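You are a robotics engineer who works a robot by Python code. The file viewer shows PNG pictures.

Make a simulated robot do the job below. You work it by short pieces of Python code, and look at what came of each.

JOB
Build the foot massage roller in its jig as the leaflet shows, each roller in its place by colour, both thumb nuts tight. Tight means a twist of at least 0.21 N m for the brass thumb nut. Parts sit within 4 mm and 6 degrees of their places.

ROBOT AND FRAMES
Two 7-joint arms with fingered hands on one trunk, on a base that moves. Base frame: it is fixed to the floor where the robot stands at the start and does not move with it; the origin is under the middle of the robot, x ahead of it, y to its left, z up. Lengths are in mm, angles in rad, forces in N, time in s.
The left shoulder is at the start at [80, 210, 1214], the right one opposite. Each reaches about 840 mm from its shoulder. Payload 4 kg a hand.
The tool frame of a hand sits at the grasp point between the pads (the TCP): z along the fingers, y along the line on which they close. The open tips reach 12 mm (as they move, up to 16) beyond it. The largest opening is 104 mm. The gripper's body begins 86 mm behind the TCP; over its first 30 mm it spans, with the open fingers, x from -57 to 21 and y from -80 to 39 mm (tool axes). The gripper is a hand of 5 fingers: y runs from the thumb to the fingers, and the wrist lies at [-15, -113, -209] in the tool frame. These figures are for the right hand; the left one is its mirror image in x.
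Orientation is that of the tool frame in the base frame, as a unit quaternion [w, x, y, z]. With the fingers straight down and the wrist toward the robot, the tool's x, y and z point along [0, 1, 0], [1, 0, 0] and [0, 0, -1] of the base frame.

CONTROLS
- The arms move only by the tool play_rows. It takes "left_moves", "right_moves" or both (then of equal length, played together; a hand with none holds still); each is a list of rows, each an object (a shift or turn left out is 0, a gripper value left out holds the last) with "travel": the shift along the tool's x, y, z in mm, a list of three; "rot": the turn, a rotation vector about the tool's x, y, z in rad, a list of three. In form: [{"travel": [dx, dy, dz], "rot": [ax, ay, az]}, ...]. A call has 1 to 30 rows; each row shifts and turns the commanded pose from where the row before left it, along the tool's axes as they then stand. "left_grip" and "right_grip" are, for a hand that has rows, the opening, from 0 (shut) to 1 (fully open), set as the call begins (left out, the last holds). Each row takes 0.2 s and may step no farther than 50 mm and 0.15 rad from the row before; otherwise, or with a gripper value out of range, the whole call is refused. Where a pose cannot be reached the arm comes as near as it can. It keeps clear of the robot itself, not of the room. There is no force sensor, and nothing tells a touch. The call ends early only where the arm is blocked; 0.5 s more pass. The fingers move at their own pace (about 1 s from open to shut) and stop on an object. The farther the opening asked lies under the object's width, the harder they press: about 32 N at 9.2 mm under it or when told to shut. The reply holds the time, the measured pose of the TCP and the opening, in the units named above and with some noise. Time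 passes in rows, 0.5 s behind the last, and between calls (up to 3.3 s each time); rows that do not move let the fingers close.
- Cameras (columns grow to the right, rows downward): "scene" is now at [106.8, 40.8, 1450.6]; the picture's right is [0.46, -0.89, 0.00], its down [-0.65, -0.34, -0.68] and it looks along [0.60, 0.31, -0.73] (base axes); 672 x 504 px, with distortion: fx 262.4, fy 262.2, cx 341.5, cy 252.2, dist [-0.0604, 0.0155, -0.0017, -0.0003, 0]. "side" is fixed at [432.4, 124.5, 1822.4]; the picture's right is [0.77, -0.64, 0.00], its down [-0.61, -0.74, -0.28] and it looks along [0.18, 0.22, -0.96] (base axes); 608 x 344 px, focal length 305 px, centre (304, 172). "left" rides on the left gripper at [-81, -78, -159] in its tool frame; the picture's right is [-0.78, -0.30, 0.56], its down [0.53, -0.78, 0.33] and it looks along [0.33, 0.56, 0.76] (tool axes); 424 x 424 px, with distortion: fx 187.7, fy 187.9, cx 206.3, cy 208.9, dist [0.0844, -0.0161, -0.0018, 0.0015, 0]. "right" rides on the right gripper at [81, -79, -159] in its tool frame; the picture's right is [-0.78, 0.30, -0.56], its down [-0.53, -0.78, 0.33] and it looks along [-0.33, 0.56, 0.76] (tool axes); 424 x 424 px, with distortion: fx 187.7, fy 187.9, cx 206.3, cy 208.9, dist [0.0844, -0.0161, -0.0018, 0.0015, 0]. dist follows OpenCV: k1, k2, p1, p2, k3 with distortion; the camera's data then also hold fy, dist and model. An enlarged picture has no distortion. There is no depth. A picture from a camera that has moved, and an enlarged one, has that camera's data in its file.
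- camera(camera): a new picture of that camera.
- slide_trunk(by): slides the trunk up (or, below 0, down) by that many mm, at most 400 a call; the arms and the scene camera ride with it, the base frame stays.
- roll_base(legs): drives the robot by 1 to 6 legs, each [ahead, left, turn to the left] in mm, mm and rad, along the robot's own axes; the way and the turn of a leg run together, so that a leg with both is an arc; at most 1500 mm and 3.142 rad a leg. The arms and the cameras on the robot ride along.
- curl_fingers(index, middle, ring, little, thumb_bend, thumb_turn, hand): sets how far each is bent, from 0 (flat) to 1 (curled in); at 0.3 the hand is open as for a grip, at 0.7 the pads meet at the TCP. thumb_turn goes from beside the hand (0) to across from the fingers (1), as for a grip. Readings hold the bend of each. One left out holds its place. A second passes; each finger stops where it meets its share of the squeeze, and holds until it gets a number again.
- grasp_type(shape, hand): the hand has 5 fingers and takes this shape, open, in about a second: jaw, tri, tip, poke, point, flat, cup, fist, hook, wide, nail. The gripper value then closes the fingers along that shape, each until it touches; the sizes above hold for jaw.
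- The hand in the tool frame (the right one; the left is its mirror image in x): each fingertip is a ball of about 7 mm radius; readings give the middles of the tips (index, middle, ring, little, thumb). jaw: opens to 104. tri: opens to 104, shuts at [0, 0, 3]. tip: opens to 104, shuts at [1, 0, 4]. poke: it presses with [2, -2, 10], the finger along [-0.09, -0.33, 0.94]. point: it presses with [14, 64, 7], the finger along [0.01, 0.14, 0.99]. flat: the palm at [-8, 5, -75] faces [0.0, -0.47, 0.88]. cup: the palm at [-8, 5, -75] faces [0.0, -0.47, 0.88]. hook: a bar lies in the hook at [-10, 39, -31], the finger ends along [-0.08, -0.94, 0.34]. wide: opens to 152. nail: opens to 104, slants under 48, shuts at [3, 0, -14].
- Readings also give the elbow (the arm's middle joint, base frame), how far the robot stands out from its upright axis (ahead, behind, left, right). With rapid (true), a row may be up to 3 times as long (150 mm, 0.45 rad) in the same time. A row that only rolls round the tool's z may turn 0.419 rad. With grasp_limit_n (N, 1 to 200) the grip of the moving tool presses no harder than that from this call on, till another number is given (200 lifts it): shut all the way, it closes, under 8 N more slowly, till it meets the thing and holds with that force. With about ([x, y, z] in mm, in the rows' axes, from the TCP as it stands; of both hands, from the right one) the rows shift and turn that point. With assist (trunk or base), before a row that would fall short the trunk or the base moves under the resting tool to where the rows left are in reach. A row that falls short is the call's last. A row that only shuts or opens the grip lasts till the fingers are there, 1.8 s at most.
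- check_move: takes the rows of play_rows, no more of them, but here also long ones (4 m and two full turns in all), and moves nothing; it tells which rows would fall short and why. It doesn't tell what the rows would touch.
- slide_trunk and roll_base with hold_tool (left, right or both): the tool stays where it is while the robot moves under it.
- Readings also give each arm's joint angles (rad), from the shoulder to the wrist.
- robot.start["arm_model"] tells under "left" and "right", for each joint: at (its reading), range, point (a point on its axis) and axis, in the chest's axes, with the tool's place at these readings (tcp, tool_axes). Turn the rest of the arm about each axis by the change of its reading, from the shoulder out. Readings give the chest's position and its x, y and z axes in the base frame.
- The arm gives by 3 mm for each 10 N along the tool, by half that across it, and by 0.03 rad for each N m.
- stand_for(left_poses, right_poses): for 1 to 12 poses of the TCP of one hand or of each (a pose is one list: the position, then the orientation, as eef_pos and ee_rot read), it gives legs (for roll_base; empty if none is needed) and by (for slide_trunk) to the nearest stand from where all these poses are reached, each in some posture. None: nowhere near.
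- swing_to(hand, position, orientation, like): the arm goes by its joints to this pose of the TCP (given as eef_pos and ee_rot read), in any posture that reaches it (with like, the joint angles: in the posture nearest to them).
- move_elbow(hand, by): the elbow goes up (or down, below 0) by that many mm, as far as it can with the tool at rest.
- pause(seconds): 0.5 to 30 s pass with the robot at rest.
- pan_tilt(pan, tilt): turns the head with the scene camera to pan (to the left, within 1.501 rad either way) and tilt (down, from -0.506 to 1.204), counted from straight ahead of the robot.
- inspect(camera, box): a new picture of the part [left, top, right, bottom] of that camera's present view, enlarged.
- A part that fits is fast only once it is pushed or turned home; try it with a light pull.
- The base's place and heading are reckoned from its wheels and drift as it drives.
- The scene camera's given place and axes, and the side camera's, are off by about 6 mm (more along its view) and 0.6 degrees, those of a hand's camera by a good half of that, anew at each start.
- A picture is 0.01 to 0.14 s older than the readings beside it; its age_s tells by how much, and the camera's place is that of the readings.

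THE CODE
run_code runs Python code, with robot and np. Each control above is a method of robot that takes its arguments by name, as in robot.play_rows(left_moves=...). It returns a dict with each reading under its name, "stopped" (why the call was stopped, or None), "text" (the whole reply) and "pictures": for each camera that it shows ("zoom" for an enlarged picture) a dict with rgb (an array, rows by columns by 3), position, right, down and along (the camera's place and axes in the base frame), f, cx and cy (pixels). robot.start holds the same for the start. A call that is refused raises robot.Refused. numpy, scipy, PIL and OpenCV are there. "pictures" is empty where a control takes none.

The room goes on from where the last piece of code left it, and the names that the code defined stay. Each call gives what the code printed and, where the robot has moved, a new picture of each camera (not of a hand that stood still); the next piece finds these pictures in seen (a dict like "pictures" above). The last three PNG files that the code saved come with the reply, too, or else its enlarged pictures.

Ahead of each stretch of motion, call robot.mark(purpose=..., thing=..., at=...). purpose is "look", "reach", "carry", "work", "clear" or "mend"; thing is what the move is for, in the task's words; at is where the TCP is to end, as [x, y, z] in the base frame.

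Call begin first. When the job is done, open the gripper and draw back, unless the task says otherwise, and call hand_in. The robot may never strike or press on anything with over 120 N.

Request:
begin()

```text
The code runs in /workdir/runs/start0.
t: 0.0
left_eef_pos: [281.7, 357.1, 1111.8]
left_ee_rot: [0.0, 0.708, 0.707, -0.001]
left_grip_width: 103.9
left_shape: jaw
left_bend: [0.3, 0.3, 0.3, 0.3, 0.3, 0.97]
left_fingertips: [[-5.6, 58.0, 2.8], [10.3, 58.9, 3.3], [28.0, 59.6, -0.2], [42.2, 56.9, -19.4], [-0.6, -58.5, 2.1]]
left_joint angles: [-1.393, -1.161, 2.513, 2.288, 1.59, -1.932, 0.298]
left_elbow: [18.8, 471.7, 1081.9]
right_eef_pos: [494.3, 8.1, 1120.6]
right_ee_rot: [0.0, 0.707, 0.707, -0.001]
right_grip_width: 103.6
right_shape: jaw
right_bend: [0.3, 0.3, 0.3, 0.3, 0.3, 0.97]
right_fingertips: [[5.6, 57.6, 3.3], [-11.1, 58.2, 4.1], [-28.5, 59.2, 0.0], [-43.2, 56.9, -19.4], [0.2, -59.1, 2.0]]
right_joint angles: [-0.81, 1.086, 0.281, 1.649, -0.67, -2.012, 0.091]
right_elbow: [254.4, -20.0, 1057.1]
trunk travel left (down, up): [-589.0, 251.0]
robot x, y, heading: [-1.2, -3.1, 0.005]
stands out: [570.0, 270.0, 536.0, 299.0]
chest position: [1.9, 1.2, 1214.3]
chest axes: [[1.0, 0.0, -0.0017], [0.0, 1.0, -0.0017], [0.0017, 0.0017, 1.0]]
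head pan, tilt: [0.476, 0.82]
at 0 s; pictures: scene, right, left, side
```

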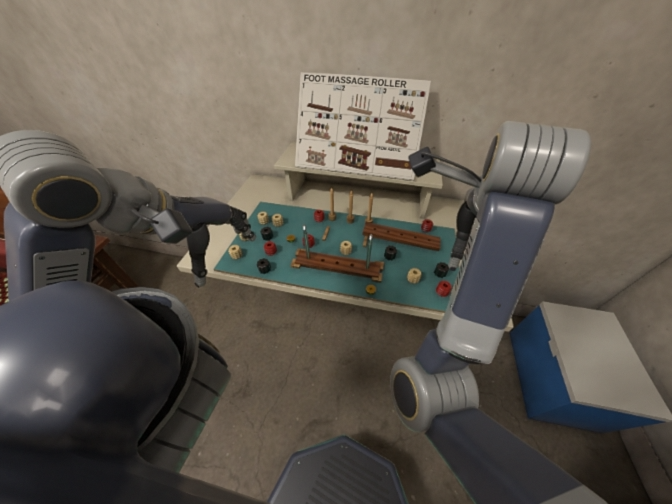

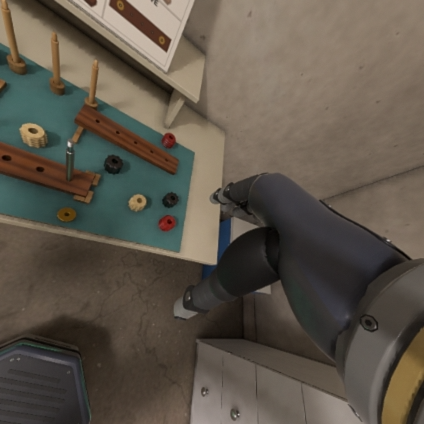

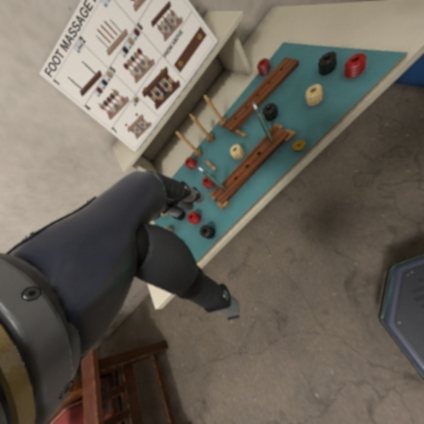

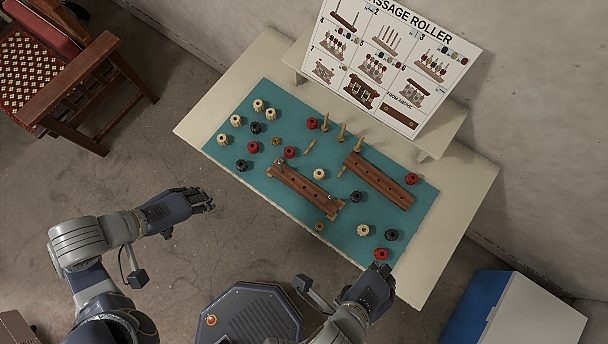

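```python
from PIL import Image
import json
def save(p,name):
    Image.fromarray(p['rgb']).save(name)
r=robot.inspect(camera='scene',box=[285,65,440,185]); save(r['pictures']['zoom'],'a.png'); print(r['text'])
print({k:(v.shape if k=='rgb' else v) for k,v in r['pictures']['zoom'].items()})
r=robot.inspect(camera='side',box=[295,0,490,140]); save(r['pictures']['zoom'],'b.png')
r=robot.inspect(camera='scene',box=[210,170,480,320]); save(r['pictures']['zoom'],'c.png')
print(robot.start.keys()); print(robot.start['arm_model'])
```

```text
4.02 times; it has an f, cx and cy of its own
{'position': array([ 106.8,   40.8, 1450.6]), 'right': array([ 4.586e-01, -8.886e-01,  7.000e-04]), 'down': array([-0.651 , -0.3365, -0.6804]), 'along': array([ 0.6049,  0.3116, -0.7328]), 'f': 1054.5, 'cx': 248.1, 'cy': 776.5, 'age_s': 0.038, 'rgb': (506, 672, 3)}
dict_keys(['stopped', 'text', 't', 'left_eef_pos', 'left_ee_rot', 'left_grip_width', 'left_shape', 'left_bend', 'left_fingertips', 'left_joint angles', 'left_elbow', 'right_eef_pos', 'right_ee_rot', 'right_grip_width', 'right_shape', 'right_bend', 'right_fingertips', 'right_joint angles', 'right_elbow', 'trunk travel left (down, up)', 'robot x, y, heading', 'stands out', 'chest position', 'chest axes', 'head pan, tilt', 'pictures', 'arm_model'])
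{'left': {'at': [-1.3919, -1.16134, 2.51293, 2.28778, 1.5893, -1.93278, 0.29915], 'range': [[-1.8675, 1.8675], [-1.15192, 2.16421], [-2.56563, 2.56563], [0.03491, 2.56563], [-2.86234, 2.86234], [-2.00713, 2.00713], [-3.00197, 3.00197]], 'point': [[77.8, 207.9, 70.6], [77.9, 208.0, 0.6], [63.3, 289.3, -35.1], [18.7, 470.6, -133.4], [62.3, 424.9, -58.3], [164.0, 368.4, 109.2], [206.3, 368.5, 53.4]], 'axis': [[-0.0017, -0.0017, 1.0], [-0.984, -0.1779, -0.002], [0.1625, -0.9034, 0.3969], [0.8385, -0.0856, -0.5382], [-0.4989, 0.2768, -0.8213], [-0.2348, -0.9553, -0.1794], [-0.6036, -0.0014, 0.7973]], 'slides': [False, False, False, False, False, False, False], 'tcp': [278.0, 353.7, -99.8], 'tool_axes': [[-0.0002, 1.0, 0.0016], [1.0, 0.0002, 0.0022], [0.0022, 0.0016, -1.0]]}, 'right': {'at': [-0.81036, 1.08594, 0.2817, 1.64864, -0.67073, -2.01254, 0.09111], 'range': [[-1.8675, 1.8675], [-1.15192, 2.16421], [-2.56563, 2.56563], [0.03491, 2.56563], [-2.86234, 2.86234], [-2.00713, 2.00713], [-3.00197, 3.00197]], 'point': [[77.8, -212.1, 69.9], [77.9, -212.0, -0.1], [132.9, -154.3, -41.9], [250.9, -22.1, -156.3], [282.1, -27.4, -63.5], [375.8, -10.8, 116.9], [418.1, -10.8, 61.1]], 'axis': [[0.0017, 0.0017, -1.0], [0.7245, -0.6893, 0.0001], [0.6106, 0.6418, -0.464], [0.607, -0.7556, -0.2462], [0.4596, 0.081, 0.8844], [0.0725, -0.9959, 0.0536], [0.6037, 0.0011, -0.7972]], 'slides': [False, False, False, False, False, False, False], 'tcp': [489.8, 4.5, -92.0], 'tool_axes': [[0.0001, 1.0, 0.0014], [1.0, -0.0001, 0.0024], [0.0024, 0.0014, -1.0]]}}
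at 0 s; pictures: a.png, b.png, c.png
```

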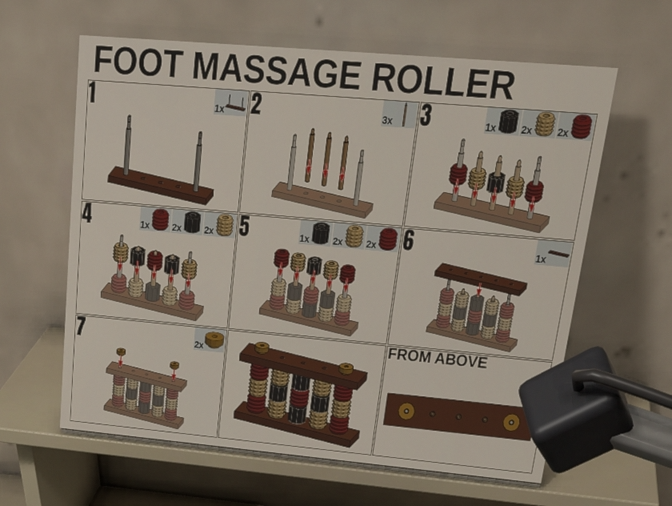

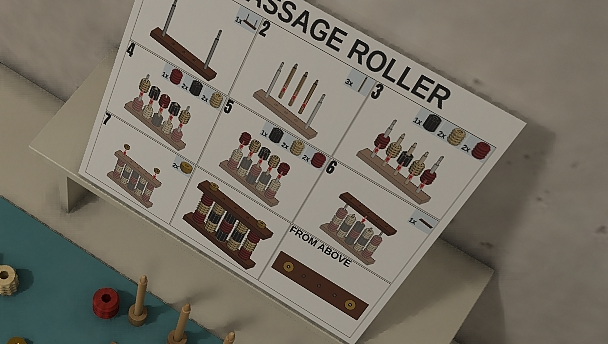

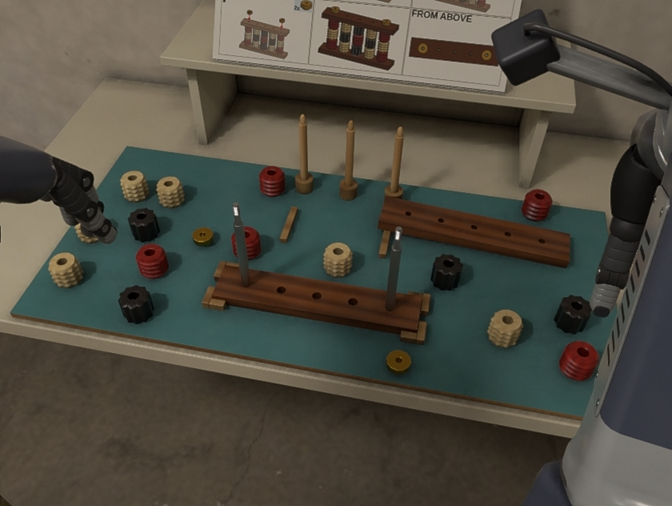

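```python
def zoom(cam,box,name=None,scale=1):
    r=robot.inspect(camera=cam,box=[int(b) for b in box]); p=r['pictures']['zoom']
    if name:
        im=Image.fromarray(p['rgb'])
        if scale!=1: im=im.resize((int(im.width*scale),int(im.height*scale)),Image.LANCZOS)
        im.save(name)
    return p
z=zoom('scene',[335,80,435,155],'a.png',1.6)
z=zoom('scene',[295,105,395,180],'b.png',1.6)
z=zoom('scene',[290,70,390,145],'c.png',1.6)
```

```text
at 0 s; pictures: a.png, b.png, c.png
```

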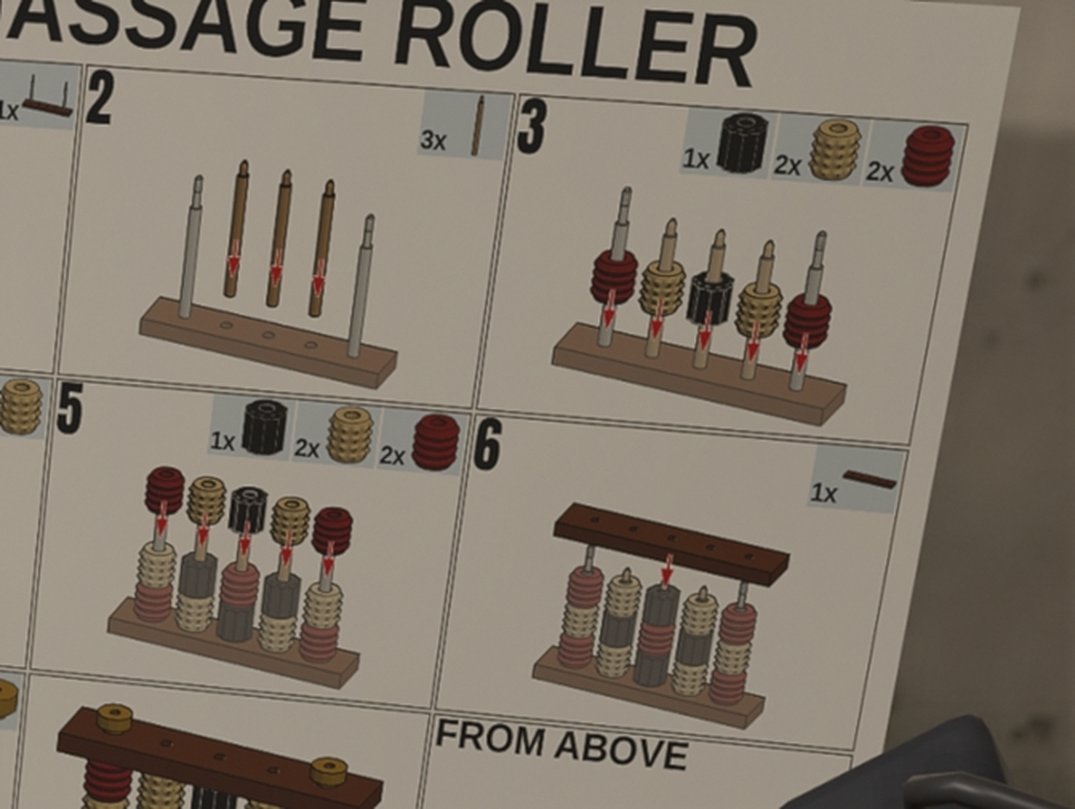

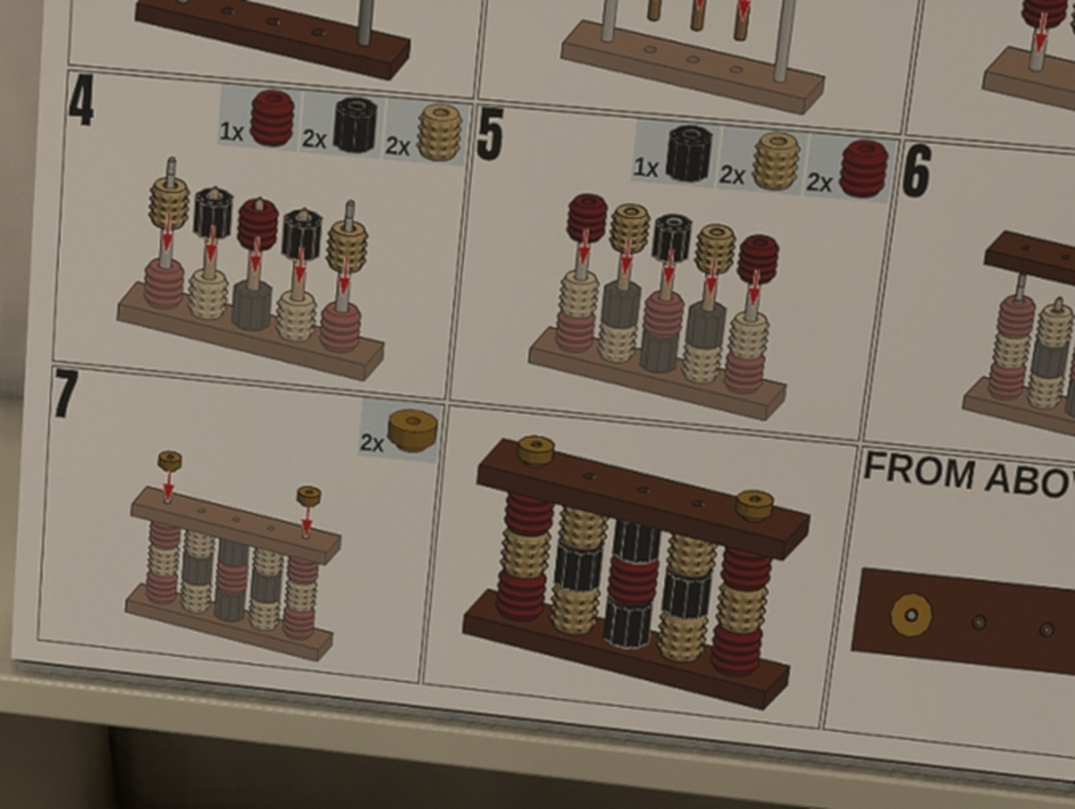

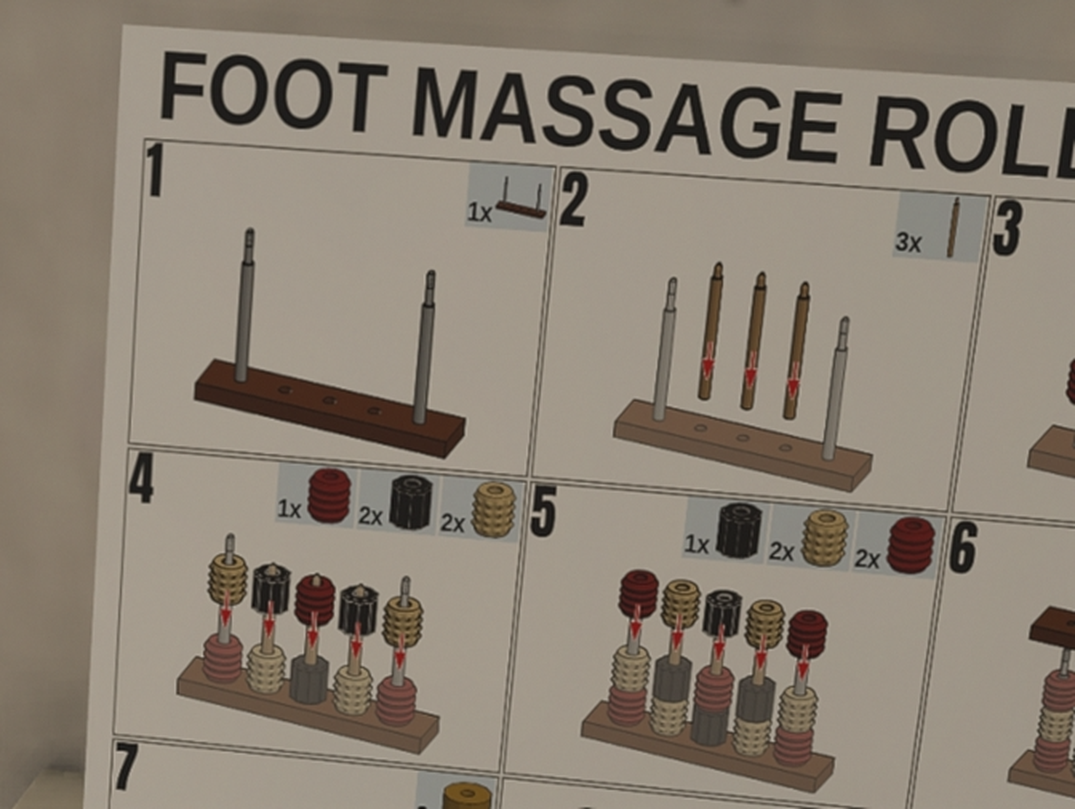

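```python
S={}
S['sL']=zoom('scene',[222,195,332,280],'a.png',1.6)
S['sM']=zoom('scene',[285,180,395,300],'b.png',1.6)
S['sR']=zoom('scene',[355,205,465,300],'c.png',1.6)
for k in S: print({a:b for a,b in S[k].items() if a!='rgb'},S[k]['rgb'].shape)
```

```text
{'position': array([ 106.8,   40.8, 1450.6]), 'right': array([ 4.586e-01, -8.886e-01,  7.000e-04]), 'down': array([-0.651 , -0.3365, -0.6804]), 'along': array([ 0.6049,  0.3116, -0.7328]), 'f': 1538.2, 'cx': 718.7, 'cy': 339.7, 'age_s': 0.038} (506, 672, 3)
{'position': array([ 106.8,   40.8, 1450.6]), 'right': array([ 4.586e-01, -8.886e-01,  7.000e-04]), 'down': array([-0.651 , -0.3365, -0.6804]), 'along': array([ 0.6049,  0.3116, -0.7328]), 'f': 1098.4, 'cx': 342.2, 'cy': 303.9, 'age_s': 0.038} (506, 672, 3)
{'position': array([ 106.8,   40.8, 1450.6]), 'right': array([ 4.586e-01, -8.886e-01,  7.000e-04]), 'down': array([-0.651 , -0.3365, -0.6804]), 'along': array([ 0.6049,  0.3116, -0.7328]), 'f': 1375.0, 'cx': -28.3, 'cy': 250.5, 'age_s': 0.038} (506, 672, 3)
at 0 s; pictures: a.png, b.png, c.png
```

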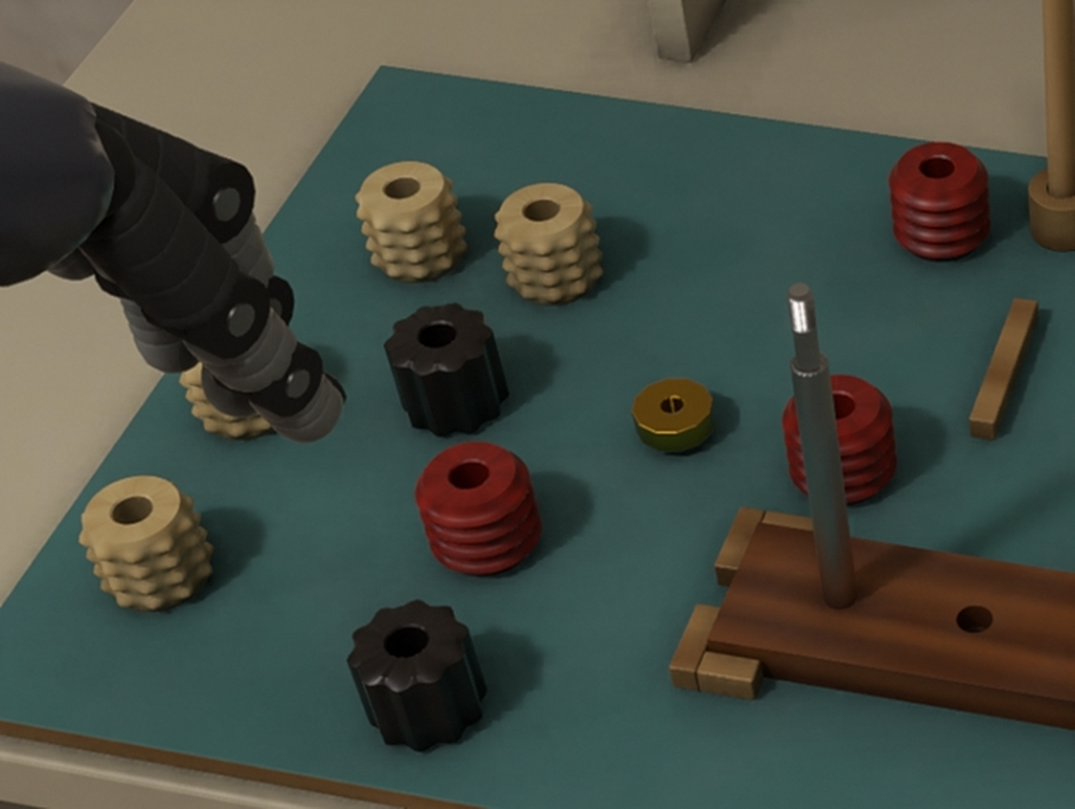

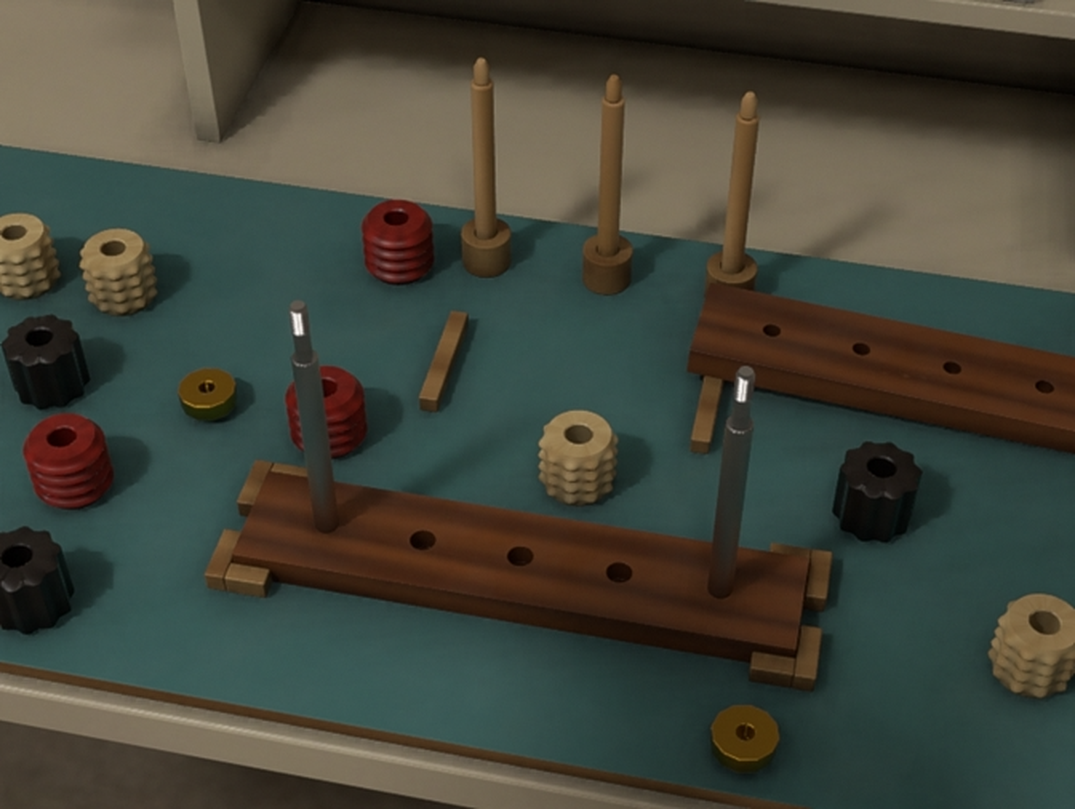

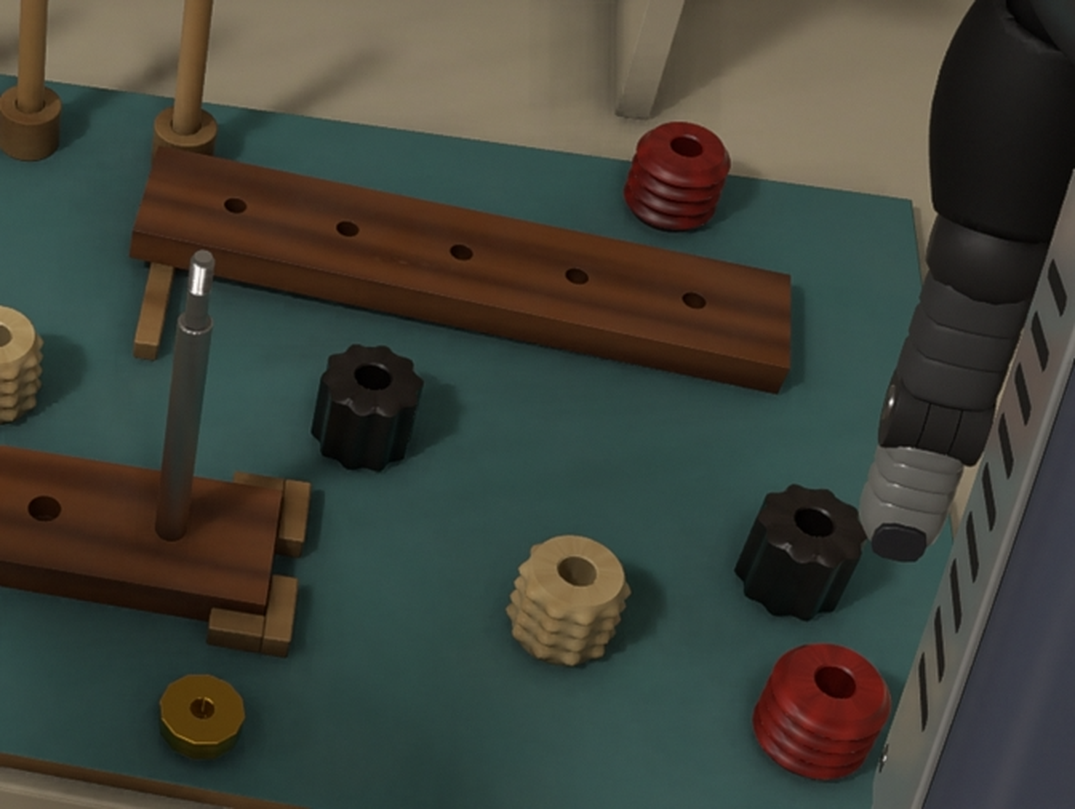

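```python
S['dL']=zoom('side',[205,90,335,180],'a.png',1.8)
S['dM']=zoom('side',[255,140,375,240],'b.png',1.8)
S['dR']=zoom('side',[325,145,445,270],'c.png',1.8)
for k in ['dL','dM','dR']: print({a:b for a,b in S[k].items() if a!='rgb'},S[k]['rgb'].shape)
```

```text
{'position': array([ 432.4,  124.5, 1822.4]), 'right': array([ 0.7709, -0.637 ,  0.    ]), 'down': array([-0.611 , -0.7394, -0.2827]), 'along': array([ 0.1801,  0.2179, -0.9592]), 'f': 1164.7, 'cx': 434.0, 'cy': 313.4, 'age_s': 0.02} (344, 608, 3)
{'position': array([ 432.4,  124.5, 1822.4]), 'right': array([ 0.7709, -0.637 ,  0.    ]), 'down': array([-0.611 , -0.7394, -0.2827]), 'along': array([ 0.1801,  0.2179, -0.9592]), 'f': 1048.2, 'cx': 266.2, 'cy': 110.1, 'age_s': 0.02} (344, 608, 3)
{'position': array([ 432.4,  124.5, 1822.4]), 'right': array([ 0.7709, -0.637 ,  0.    ]), 'down': array([-0.611 , -0.7394, -0.2827]), 'along': array([ 0.1801,  0.2179, -0.9592]), 'f': 838.6, 'cx': 81.1, 'cy': 74.3, 'age_s': 0.02} (344, 608, 3)
at 0 s; pictures: a.png, b.png, c.png
```

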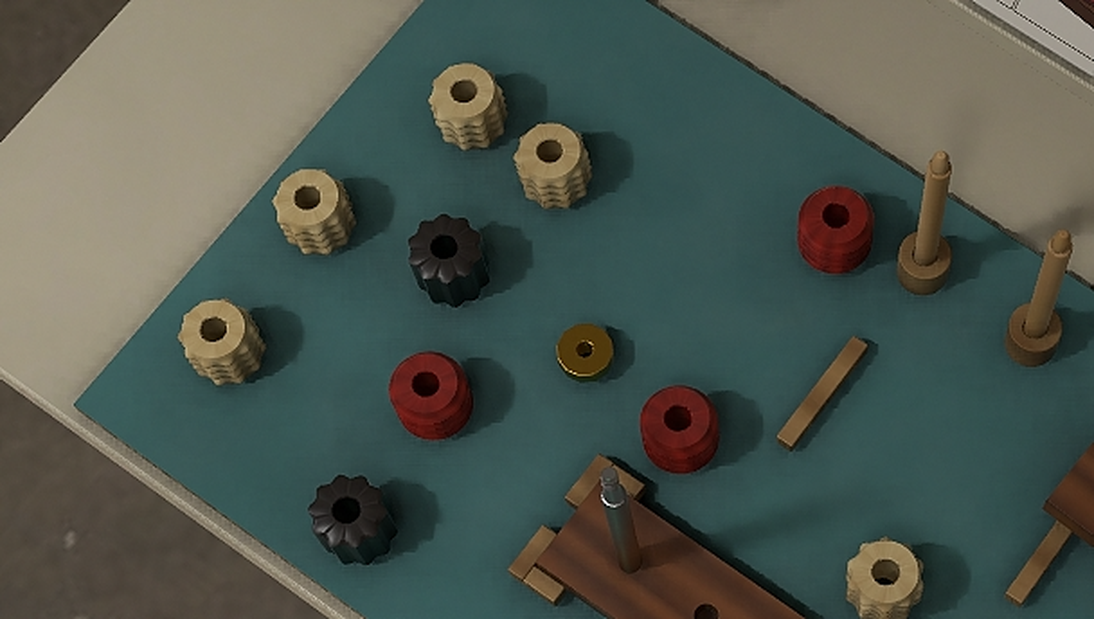

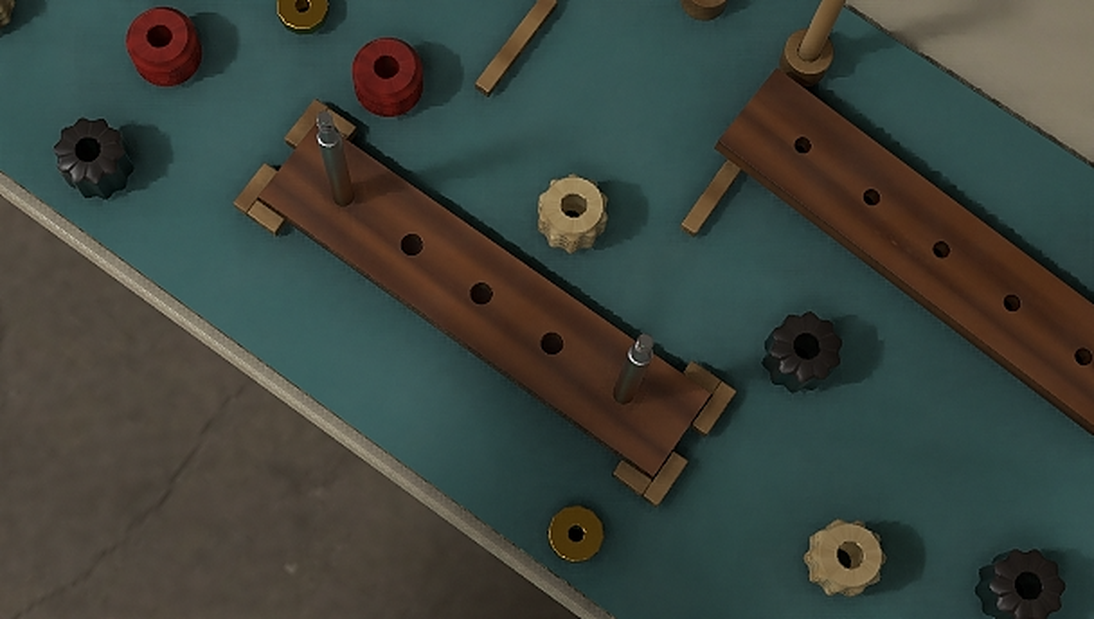

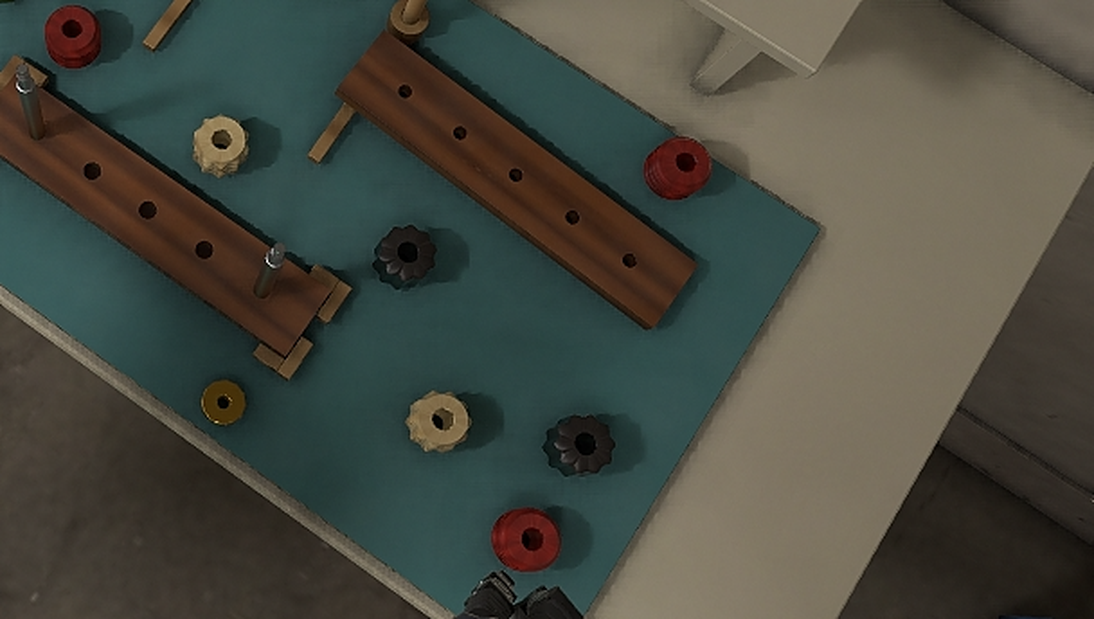

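```python
import cv2
from scipy.spatial.transform import Rotation as Rot
np.set_printoptions(precision=1,suppress=True,linewidth=160)
def ray(p,uv,s=1):
    u=(uv[0]+0.5)/s-0.5; v=(uv[1]+0.5)/s-0.5
    if 'dist' in p and p['dist'] is not None:
        K=np.array([[p['f'],0,p['cx']],[0,p.get('fy',p['f']),p['cy']],[0,0,1]])
        x,y=cv2.undistortPoints(np.array([[[u,v]]],float),K,np.array(p['dist'],float))[0,0]
    else:
        x=(u-p['cx'])/p['f']; y=(v-p['cy'])/p['f']
    d=np.array(p['along'])+x*np.array(p['right'])+y*np.array(p['down'])
    return np.array(p['position'],float),d/np.linalg.norm(d)
def tri(rays):
    A=np.zeros((3,3));b=np.zeros(3)
    for o,d in rays:
        M=np.eye(3)-np.outer(d,d);A+=M;b+=M@o
    X=np.linalg.solve(A,b)
    return X,[float(np.linalg.norm((np.eye(3)-np.outer(d,d))@(X-o))) for o,d in rays]
def onz(r,z):
    o,d=r; return o+d*(z-o[2])/d[2]
def proj(p,X,s=1):
    v=np.array(X,float)-np.array(p['position'])
    x=v@np.array(p['right'])/(v@np.array(p['along'])); y=v@np.array(p['down'])/(v@np.array(p['along']))
    if 'dist' in p and p['dist'] is not None:
        k1,k2,p1,p2,k3=p['dist']; r2=x*x+y*y; g=1+k1*r2+k2*r2*r2+k3*r2**3
        x,y=x*g+2*p1*x*y+p2*(r2+2*x*x), y*g+p1*(r2+2*y*y)+2*p2*x*y
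    u=p['f']*x+p['cx']; w=p.get('fy',p['f'])*y+p['cy']
    return np.array([(u+0.5)*s-0.5,(w+0.5)*s-0.5])
F={
'postL':(('sM',298,306),('dM',324,117)),
'postR':(('sM',745,373),('dM',645,341)),
'h1':(('sM',422,540),('dM',411,244)),
'h2':(('sM',520,556),('dM',481,293)),
'h3':(('sM',619,572),('dM',552,343)),
'nutL':(('sL',672,405),('dL',584,349)),
'nutR':(('sM',745,733),('dM',576,534)),
'cM':(('sM',578,434),('dM',573,205)),
'kM':(('sM',881,467),('dM',806,346)),
'ax1':(('sM',481,61),('dL',940,154)),
'ax2':(('sM',614,78),('dL',1062,233)),
'r1':(('sR',235,205),('dR',405,91)),
'r2':(('sR',347,228),('dR',460,133)),
'r3':(('sR',461,252),('dR',516,175)),
'r4':(('sR',577,276),('dR',572,217)),
'r5':(('sR',694,300),('dR',629,260)),
'cA':(('sL',401,187),('dL',463,91)),
'cB':(('sL',541,209),('dL',549,151)),
'cD':(('sL',132,509),('dL',213,328)),
'kA':(('sL',437,333),('dL',443,247)),
'kB':(('sL',405,641),('dL',346,510)),
'rA':(('sL',469,474),('dL',425,384)),
'rB':(('sL',838,404),('dL',678,418)),
'rC':(('sL',937,166),('dL',835,215)),
'rD':(('sR',686,146),('dR',686,161)),
'rE':(('sR',834,681),('dR',532,539)),
'kR':(('sR',813,521),('dR',585,443)),
'cR':(('sR',576,571),('dR',442,418)),
'matFL':(('sL',381,66),None),
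'matFR':(('sR',912,200),('dR',820,229)),
}
P0={}
for k,v in F.items():
    if v[1] is None: continue
    X,e=tri([ray(S[n],(a,b),1.6 if n[0]=='s' else 1.8) for n,a,b in v]); P0[k]=X
    print(k,X,np.round(e,1))
print(robot.start['pictures']['scene'].keys())
```

```text
postL [565.4 401.1 948.7] [2.6 2.6]
postR [612.8 214.7 950.6] [4.4 4.4]
h1 [578.1 356.2 806.2] [3.3 3.3]
h2 [590.2 309.1 807.1] [3.8 3.8]
h3 [602.  262.1 808.4] [4. 4.]
nutL [619.2 509.7 805.8] [1.7 1.7]
nutR [545.2 173.9 806.3] [5. 5.]
cM [657.  311.3 829.6] [3.5 3.5]
kM [701.4 170.4 832.9] [4.6 4.6]
ax1 [785.4 432.  932.9] [2.1 2.1]
ax2 [802.5 364.4 933.4] [2.9 2.9]
r1 [779.7 257.6 822.9] [3.5 3.5]
r2 [788.6 210.7 822.3] [3.7 3.7]
r3 [798.3 164.  820.6] [4. 4.]
r4 [807.7 117.6 819.3] [4.6 4.6]
r5 [816.9  71.3 818.4] [4.8 4.8]
cA [655.4 659.1 828.8] [0.1 0.1]
cB [669.  601.3 829.5] [0.6 0.6]
cD [475.7 635.9 821.5] [0.3 0.3]
kA [593.5 593.3 828. ] [0.8 0.8]
kB [470.7 511.7 821.7] [1.3 1.3]
rA [541.4 539.2 825.1] [1.4 1.4]
rB [628.7 440.4 829. ] [2.6 2.6]
rC [760.3 475.4 832.8] [1.8 1.8]
rD [887.8  96.9 836.8] [4.2 4.2]
rE [636.4 -18.1 834.4] [5.9 5.9]
kR [703.8   3.8 835.4] [5.6 5.6]
cR [644.8  73.9 831.8] [5.8 5.8]
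matFR [939.5   2.5 803.7] [4.3 4.3]
dict_keys(['position', 'right', 'down', 'along', 'f', 'cx', 'cy', 'fy', 'dist', 'model', 'age_s', 'rgb'])
at 0 s; pictures: none, as the robot has not moved
```

```python
st=robot.start
sc=st['pictures']['scene']; sd=st['pictures']['side']
O=np.array([590,309,0.]); ang=np.arctan2(47.4,186.4); U=np.array([np.cos(ang),np.sin(ang),0]);V=np.array([-np.sin(ang),np.cos(ang),0])
def uv(X): return np.array([(X-O)@U,(X-O)@V,X[2]])
print(ang)
for n,p,q in [('tFL',(178,266),(173,132)),('tFR',(511,327),(420,311)),('shelfL',(275,167),(282,58)),('shelfR',(442,186),(440,156)),('leafTR',(431,80),(482,48))]:
    X,e=tri([ray(sc,p),ray(sd,q)]); print(n,X,uv(X),np.round(e,1))
for k in P0: print(k,uv(P0[k]))
AM=st['arm_model']
def fk(hand,q):
    m=AM[hand]; R=np.eye(3); t=np.zeros(3); pts=[];axs=[]
    for i in range(7):
        a=np.array(m['axis'][i]);a=a/np.linalg.norm(a);p=np.array(m['point'][i])
        pts.append(R@p+t);axs.append(R@a)
        Ri=Rot.from_rotvec(a*(q[i]-m['at'][i])).as_matrix()
        t=R@(p-Ri@p)+t; R=R@Ri
    T=np.array(m['tool_axes']).T
    u,_,vt=np.linalg.svd(T);T=u@vt
    return R@np.array(m['tcp'])+t,R@T,np.array(pts),np.array(axs)
for h in ['left','right']:
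    p,R,pts,axs=fk(h,AM[h]['at']); print(h,np.linalg.norm(pts[3]-pts[1]),np.linalg.norm(pts[5]-pts[3]))
```

```text
0.24901395017714173
tFL [350.9 795.  773.6] [-111.9  529.9  773.6] [0.8 0.8]
tFR [ 617.6 -224.4  786.5] [-104.7 -523.8  786.5] [4.2 4.2]
shelfL [792.8 676.1 951.3] [287.  305.8 951.3] [0.1 0.1]
shelfR [943.2  93.4 956.9] [ 289.2 -296.   956.9] [5.9 5.9]
leafTR [1042.2  221.5 1237.8] [ 416.7 -196.2 1237.8] [4.7 4.7]
postL [ -1.2  95.3 948.7]
postR [ -1.2 -97.  950.6]
h1 [  0.1  48.7 806.2]
h2 [  0.3   0.  807.1]
h3 [  0.1 -48.4 808.4]
nutL [ 77.8 187.3 805.8]
nutR [ -76.7 -119.9  806.3]
cM [ 65.5 -14.3 829.6]
kM [  73.8 -161.8  832.9]
ax1 [219.7  71.1 932.9]
ax2 [219.6   1.4 933.4]
r1 [171.2 -96.5 822.9]
r2 [ 168.3 -144.2  822.3]
r3 [ 166.1 -191.8  820.6]
r4 [ 163.9 -239.1  819.3]
r5 [ 161.3 -286.3  818.4]
cA [149.6 323.2 828.8]
cB [148.7 263.8 829.5]
cD [-30.2 345.  821.5]
kA [ 73.5 274.7 828. ]
kB [-65.6 225.9 821.7]
rA [  9.7 235.1 825.1]
rB [ 69.9 117.8 829. ]
rC [206.  119.3 832.8]
rD [ 236.3 -279.   836.8]
rE [ -35.7 -328.5  834.4]
kR [  35.1 -323.8  835.4]
cR [  -4.8 -241.4  831.8]
matFR [ 263.1 -383.2  803.7]
left 300.6981875568923 300.6853671198518
right 300.6483826665296 300.60928129384166
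at 0 s; pictures: none, as the robot has not moved
```

```python
R0=np.array([[0,1,0],[1,0,0],[0,0,-1.]]).T
def Rz(a): return Rot.from_rotvec([0,0,a]).as_matrix()
def ik(hand,p,R,q0,it=80):
    q=np.array(q0,float); lo,hi=np.array(AM[hand]['range']).T
    for _ in range(it):
        pp,RR,pts,axs=fk(hand,q)
        e=np.r_[p-pp,200*Rot.from_matrix(R@RR.T).as_rotvec()]
        if np.linalg.norm(e)<0.3: return q,True
        J=np.vstack([np.cross(axs,pp-pts).T,200*axs.T])
        n=np.linalg.norm(e)
        if n>80: e=e*80/n
        free=np.ones(7,bool)
        for _ in range(3):
            Jf=J*free
            dq=Jf.T@np.linalg.solve(Jf@Jf.T+100*np.eye(6),e)
            bad=((q+dq<lo+0.02)&(dq<0))|((q+dq>hi-0.02)&(dq>0))
            if not (bad&free).any(): break
            free&=~bad
        q=np.clip(q+dq,lo+0.02,hi-0.02)
    return q,False
qn={'left':np.array([-0.5,0.6,0.8,1.6,0.7,-1.5,0]),'right':np.array([-0.5,0.6,0.3,1.6,-0.6,-1.5,0])}
np.set_printoptions(precision=2,suppress=True,linewidth=160)
def yawrange(hand,p,q0):
    q,ok=ik(hand,p,R0,q0,200)
    if not ok: return None
    out=[]
    for s in (-1,1):
        qq=q.copy();a=0
        while abs(a)<3.2:
            qq,ok=ik(hand,p,Rz(a+s*0.15)@R0,qq,25)
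            if not ok:break
            a+=s*0.15
        out.append(round(a,2))
    return out
for D in (400,450):
  for H in (1214,1300,1380):
    s=''
    for nm,(u,v,z) in dict(nut=(0,-96,965),hi=(0,0,1010),ax=(220,0,900),rD=(236,-279,815),rE=(-36,-328,815),nR=(-77,-120,795),cM=(65,-14,815)).items():
        s+=f" {nm}:{yawrange('right',np.array([D+u,v,z-H]),AM['right']['at'])}"
    print(D,H,s)
```

```text
400 1214  nut:[-3.3, 3.3] hi:[-2.85, 3.0] ax:[-1.2, 1.65] rD:[-1.65, 1.2] rE:[-3.3, 1.95] nR:[-2.55, 1.8] cM:[-2.55, 3.3]
400 1300  nut:[-3.3, 3.3] hi:[-3.0, 3.3] ax:[-1.05, 1.5] rD:[-1.35, 0.9] rE:[-3.3, 1.8] nR:[-3.3, 1.8] cM:[-2.1, 2.85]
400 1380  nut:[-3.3, 3.3] hi:[-2.85, 3.3] ax:[-0.75, 1.2] rD:[-0.9, 0.45] rE:[-3.3, 1.5] nR:[-3.15, 1.65] cM:[-1.5, 2.1]
450 1214  nut:[-3.15, 3.3] hi:[-2.7, 3.3] ax:[-0.9, 1.2] rD:[-1.2, 0.75] rE:[-3.3, 3.3] nR:[-3.3, 3.3] cM:[-1.95, 2.55]
450 1300  nut:[-3.15, 3.3] hi:[-2.7, 3.3] ax:[-0.6, 1.05] rD:[-0.9, 0.45] rE:[-3.3, 2.25] nR:[-3.3, 1.35] cM:[-1.5, 2.1]
450 1380  nut:[-3.0, 3.3] hi:[-2.7, 3.3] ax:[-0.3, 0.75] rD:None rE:[-3.3, 2.7] nR:[-3.0, 1.35] cM:[-1.05, 1.65]
at 0 s; pictures: none, as the robot has not moved
```

```python
robot.mark(purpose='reach',thing='stand in front of the jig',at=[660,335,1120])
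r=robot.roll_base(legs=[[205,187,0.244]]); print(r['text'])
robot.mark(purpose='look',thing='jig and parts',at=[660,335,1120])
r=robot.pan_tilt(pan=0.0,tilt=1.0); print(r['text'])
```

```text
t: 2.5
left_eef_pos: [369.9, 622.1, 1112.4]
left_ee_rot: [0.0, 0.621, 0.784, -0.002]
left_grip_width: 103.9
left_shape: jaw
left_bend: [0.3, 0.3, 0.3, 0.3, 0.3, 0.97]
left_fingertips: [[-5.6, 58.0, 2.8], [10.3, 58.9, 3.3], [28.0, 59.6, -0.2], [42.2, 56.9, -19.4], [-0.6, -58.5, 2.1]]
left_joint angles: [-1.393, -1.164, 2.513, 2.288, 1.593, -1.934, 0.302]
left_elbow: [90.4, 674.5, 1082.0]
right_eef_pos: [655.7, 330.6, 1121.0]
right_ee_rot: [-0.001, 0.62, 0.784, -0.001]
right_grip_width: 103.6
right_shape: jaw
right_bend: [0.3, 0.3, 0.3, 0.3, 0.3, 0.97]
right_fingertips: [[5.6, 57.6, 3.3], [-11.1, 58.2, 4.1], [-28.5, 59.2, 0.0], [-43.2, 56.9, -19.4], [0.2, -59.1, 2.0]]
right_joint angles: [-0.81, 1.087, 0.281, 1.649, -0.672, -2.014, 0.091]
right_elbow: [427.2, 247.1, 1054.0]
trunk travel left (down, up): [-589.0, 251.0]
robot x, y, heading: [177.8, 207.6, 0.231]
stands out: [569.0, 270.0, 537.0, 299.0]
chest position: [179.2, 213.9, 1213.9]
chest axes: [[0.9736, 0.2282, -0.0017], [-0.2282, 0.9736, -0.0017], [0.0013, 0.0021, 1.0]]
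head pan, tilt: [0.476, 0.82]
t: 3.9
left_eef_pos: [369.9, 622.2, 1112.3]
left_ee_rot: [0.0, 0.621, 0.784, -0.002]
left_grip_width: 103.9
left_shape: jaw
left_bend: [0.3, 0.3, 0.3, 0.3, 0.3, 0.97]
left_fingertips: [[-5.6, 58.0, 2.8], [10.3, 58.9, 3.3], [28.0, 59.6, -0.2], [42.2, 56.9, -19.4], [-0.6, -58.5, 2.1]]
left_joint angles: [-1.393, -1.164, 2.513, 2.286, 1.592, -1.934, 0.302]
left_elbow: [90.4, 674.5, 1082.0]
right_eef_pos: [655.8, 330.6, 1120.7]
right_ee_rot: [0.0, 0.62, 0.784, -0.002]
right_grip_width: 103.6
right_shape: jaw
right_bend: [0.3, 0.3, 0.3, 0.3, 0.3, 0.97]
right_fingertips: [[5.6, 57.6, 3.3], [-11.1, 58.2, 4.1], [-28.5, 59.2, 0.0], [-43.2, 56.9, -19.4], [0.2, -59.1, 2.0]]
right_joint angles: [-0.81, 1.087, 0.281, 1.648, -0.672, -2.014, 0.091]
right_elbow: [429.5, 247.6, 1057.0]
trunk travel left (down, up): [-589.0, 251.0]
robot x, y, heading: [177.8, 207.6, 0.231]
stands out: [570.0, 270.0, 536.0, 299.0]
chest position: [179.2, 213.7, 1213.9]
chest axes: [[0.9736, 0.2282, -0.0017], [-0.2282, 0.9736, -0.0017], [0.0013, 0.002, 1.0]]
head pan, tilt: [-0.002, 0.998]
at 4 s; pictures: scene, right, left, side
```

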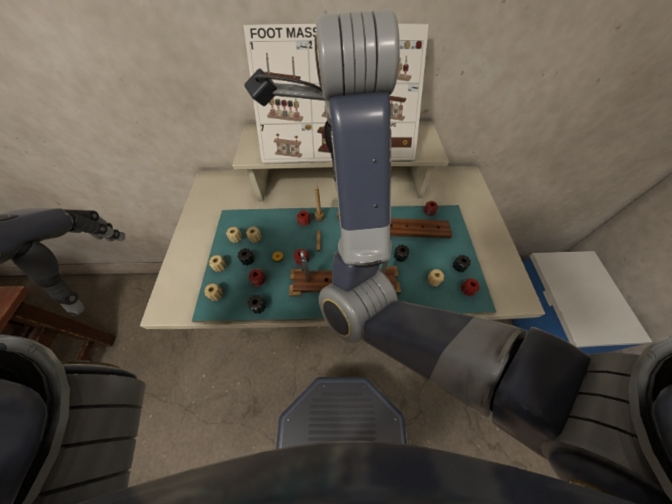

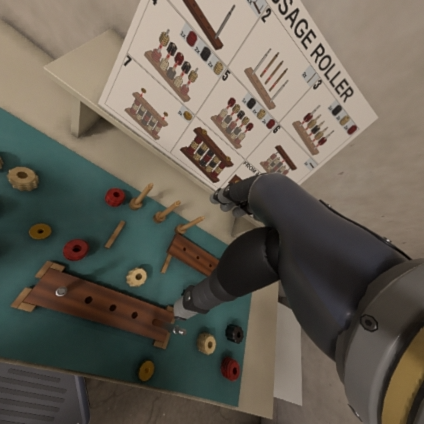

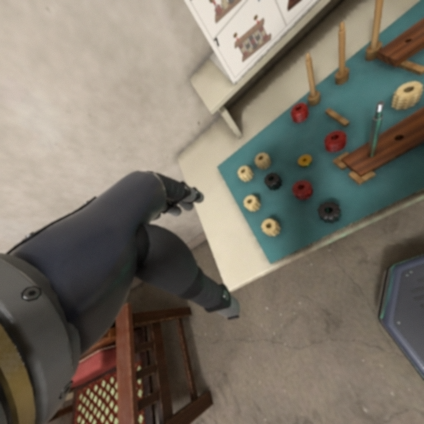

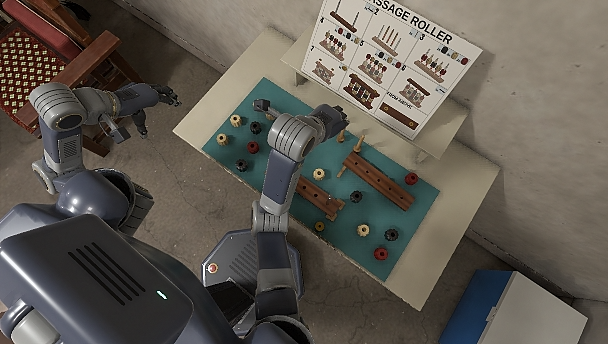

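```python
from scipy import ndimage as ndi
from PIL import ImageDraw
SZ={'scene':(672,504),'side':(608,344),'left':(424,424),'right':(424,424)}
def cam(c): return robot.camera(camera=c)['pictures'][c]
def projN(p,X):
    v=np.asarray(X,float)-np.array(p['position'])
    d=v@np.array(p['along']); x=v@np.array(p['right'])/d; y=v@np.array(p['down'])/d
    if p.get('dist') is not None:
        k1,k2,p1,p2,k3=p['dist']; r2=x*x+y*y; g=1+k1*r2+k2*r2*r2+k3*r2**3
        x,y=x*g+2*p1*x*y+p2*(r2+2*x*x), y*g+p1*(r2+2*y*y)+2*p2*x*y
    return np.stack([p['f']*x+p['cx'],p.get('fy',p['f'])*y+p['cy']],-1)
CAL={c:np.zeros(6) for c in SZ}   # rotvec (cam axes), shift (cam axes)
def corr(p,c,cal=None):
    cal=CAL[c] if cal is None else cal
    R=np.array([p['right'],p['down'],p['along']],float).T
    u,_,vt=np.linalg.svd(R);R=u@vt
    R2=R@Rot.from_rotvec(cal[:3]).as_matrix()
    q=dict(p);q['position']=np.array(p['position'])+R@cal[3:];q['right'],q['down'],q['along']=R2.T;q['raw']=(np.array(p['position'],float),R);q['cam']=c
    return q
def zoomat(c,full,X,mm=None,z=6):
    W,H=SZ[c]; u,v=projN(corr(full,c),X)
    if not(0<u<W and 0<v<H) or (np.array(X)-full['position'])@full['along']<20: return None
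    w,h=W/z,H/z
    if mm is not None:
        need=2*mm*full['f']/((np.array(X)-full['position'])@full['along'])
        k=max(1,need/min(w,h)); w*=k;h*=k
    l=np.clip(u-w/2,0,W-w);t=np.clip(v-h/2,0,H-h)
    return corr(zoom(c,[round(l),round(t),round(l+w),round(t+h)]),c)
def patch(p,X,half=24,res=0.25,ex=None,ey=None):
    ex=-V if ex is None else ex; ey=-U if ey is None else ey
    g=np.arange(-half,half+1e-6,res); A,B=np.meshgrid(g,g)
    W=np.array(X)+A[...,None]*ex+B[...,None]*ey
    m=projN(p,W).astype(np.float32)
    return cv2.remap(p['rgb'],m[...,0],m[...,1],cv2.INTER_CUBIC)
def montage(ims,labels,name,cols=6,size=None,gain=1):
    size=size or ims[0].shape[0]; rows=(len(ims)+cols-1)//cols
    M=Image.new('RGB',(cols*size,rows*size))
    d=ImageDraw.Draw(M)
    for i,(im,l) in enumerate(zip(ims,labels)):
        im=(255*(im/255.)**(1/gain)).astype(np.uint8)
        M.paste(Image.fromarray(im).resize((size,size),Image.LANCZOS),((i%cols)*size,(i//cols)*size)); d.text(((i%cols)*size+2,(i//cols)*size+1),l,fill=(255,255,0))
    M.save(name)
P0['cC']=onz(ray(S['dL'],(307,198),1.8),825)
del P0['matFR']
ZZ={}
for c in ['right','left','scene']:
    full=cam(c); ims=[];lab=[]
    for k,X in P0.items():
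        if k[:2] in('po','ax'): continue
        z=zoomat(c,full,X)
        if z is None: continue
        ZZ[c,k]=z; ims.append(patch(z,X,30,0.4));lab.append(c+' '+k)
    montage(ims,lab,c+'.png',cols=7,gain=1.4)
```

```text
at 4 s; pictures: right.png, left.png, scene.png
```

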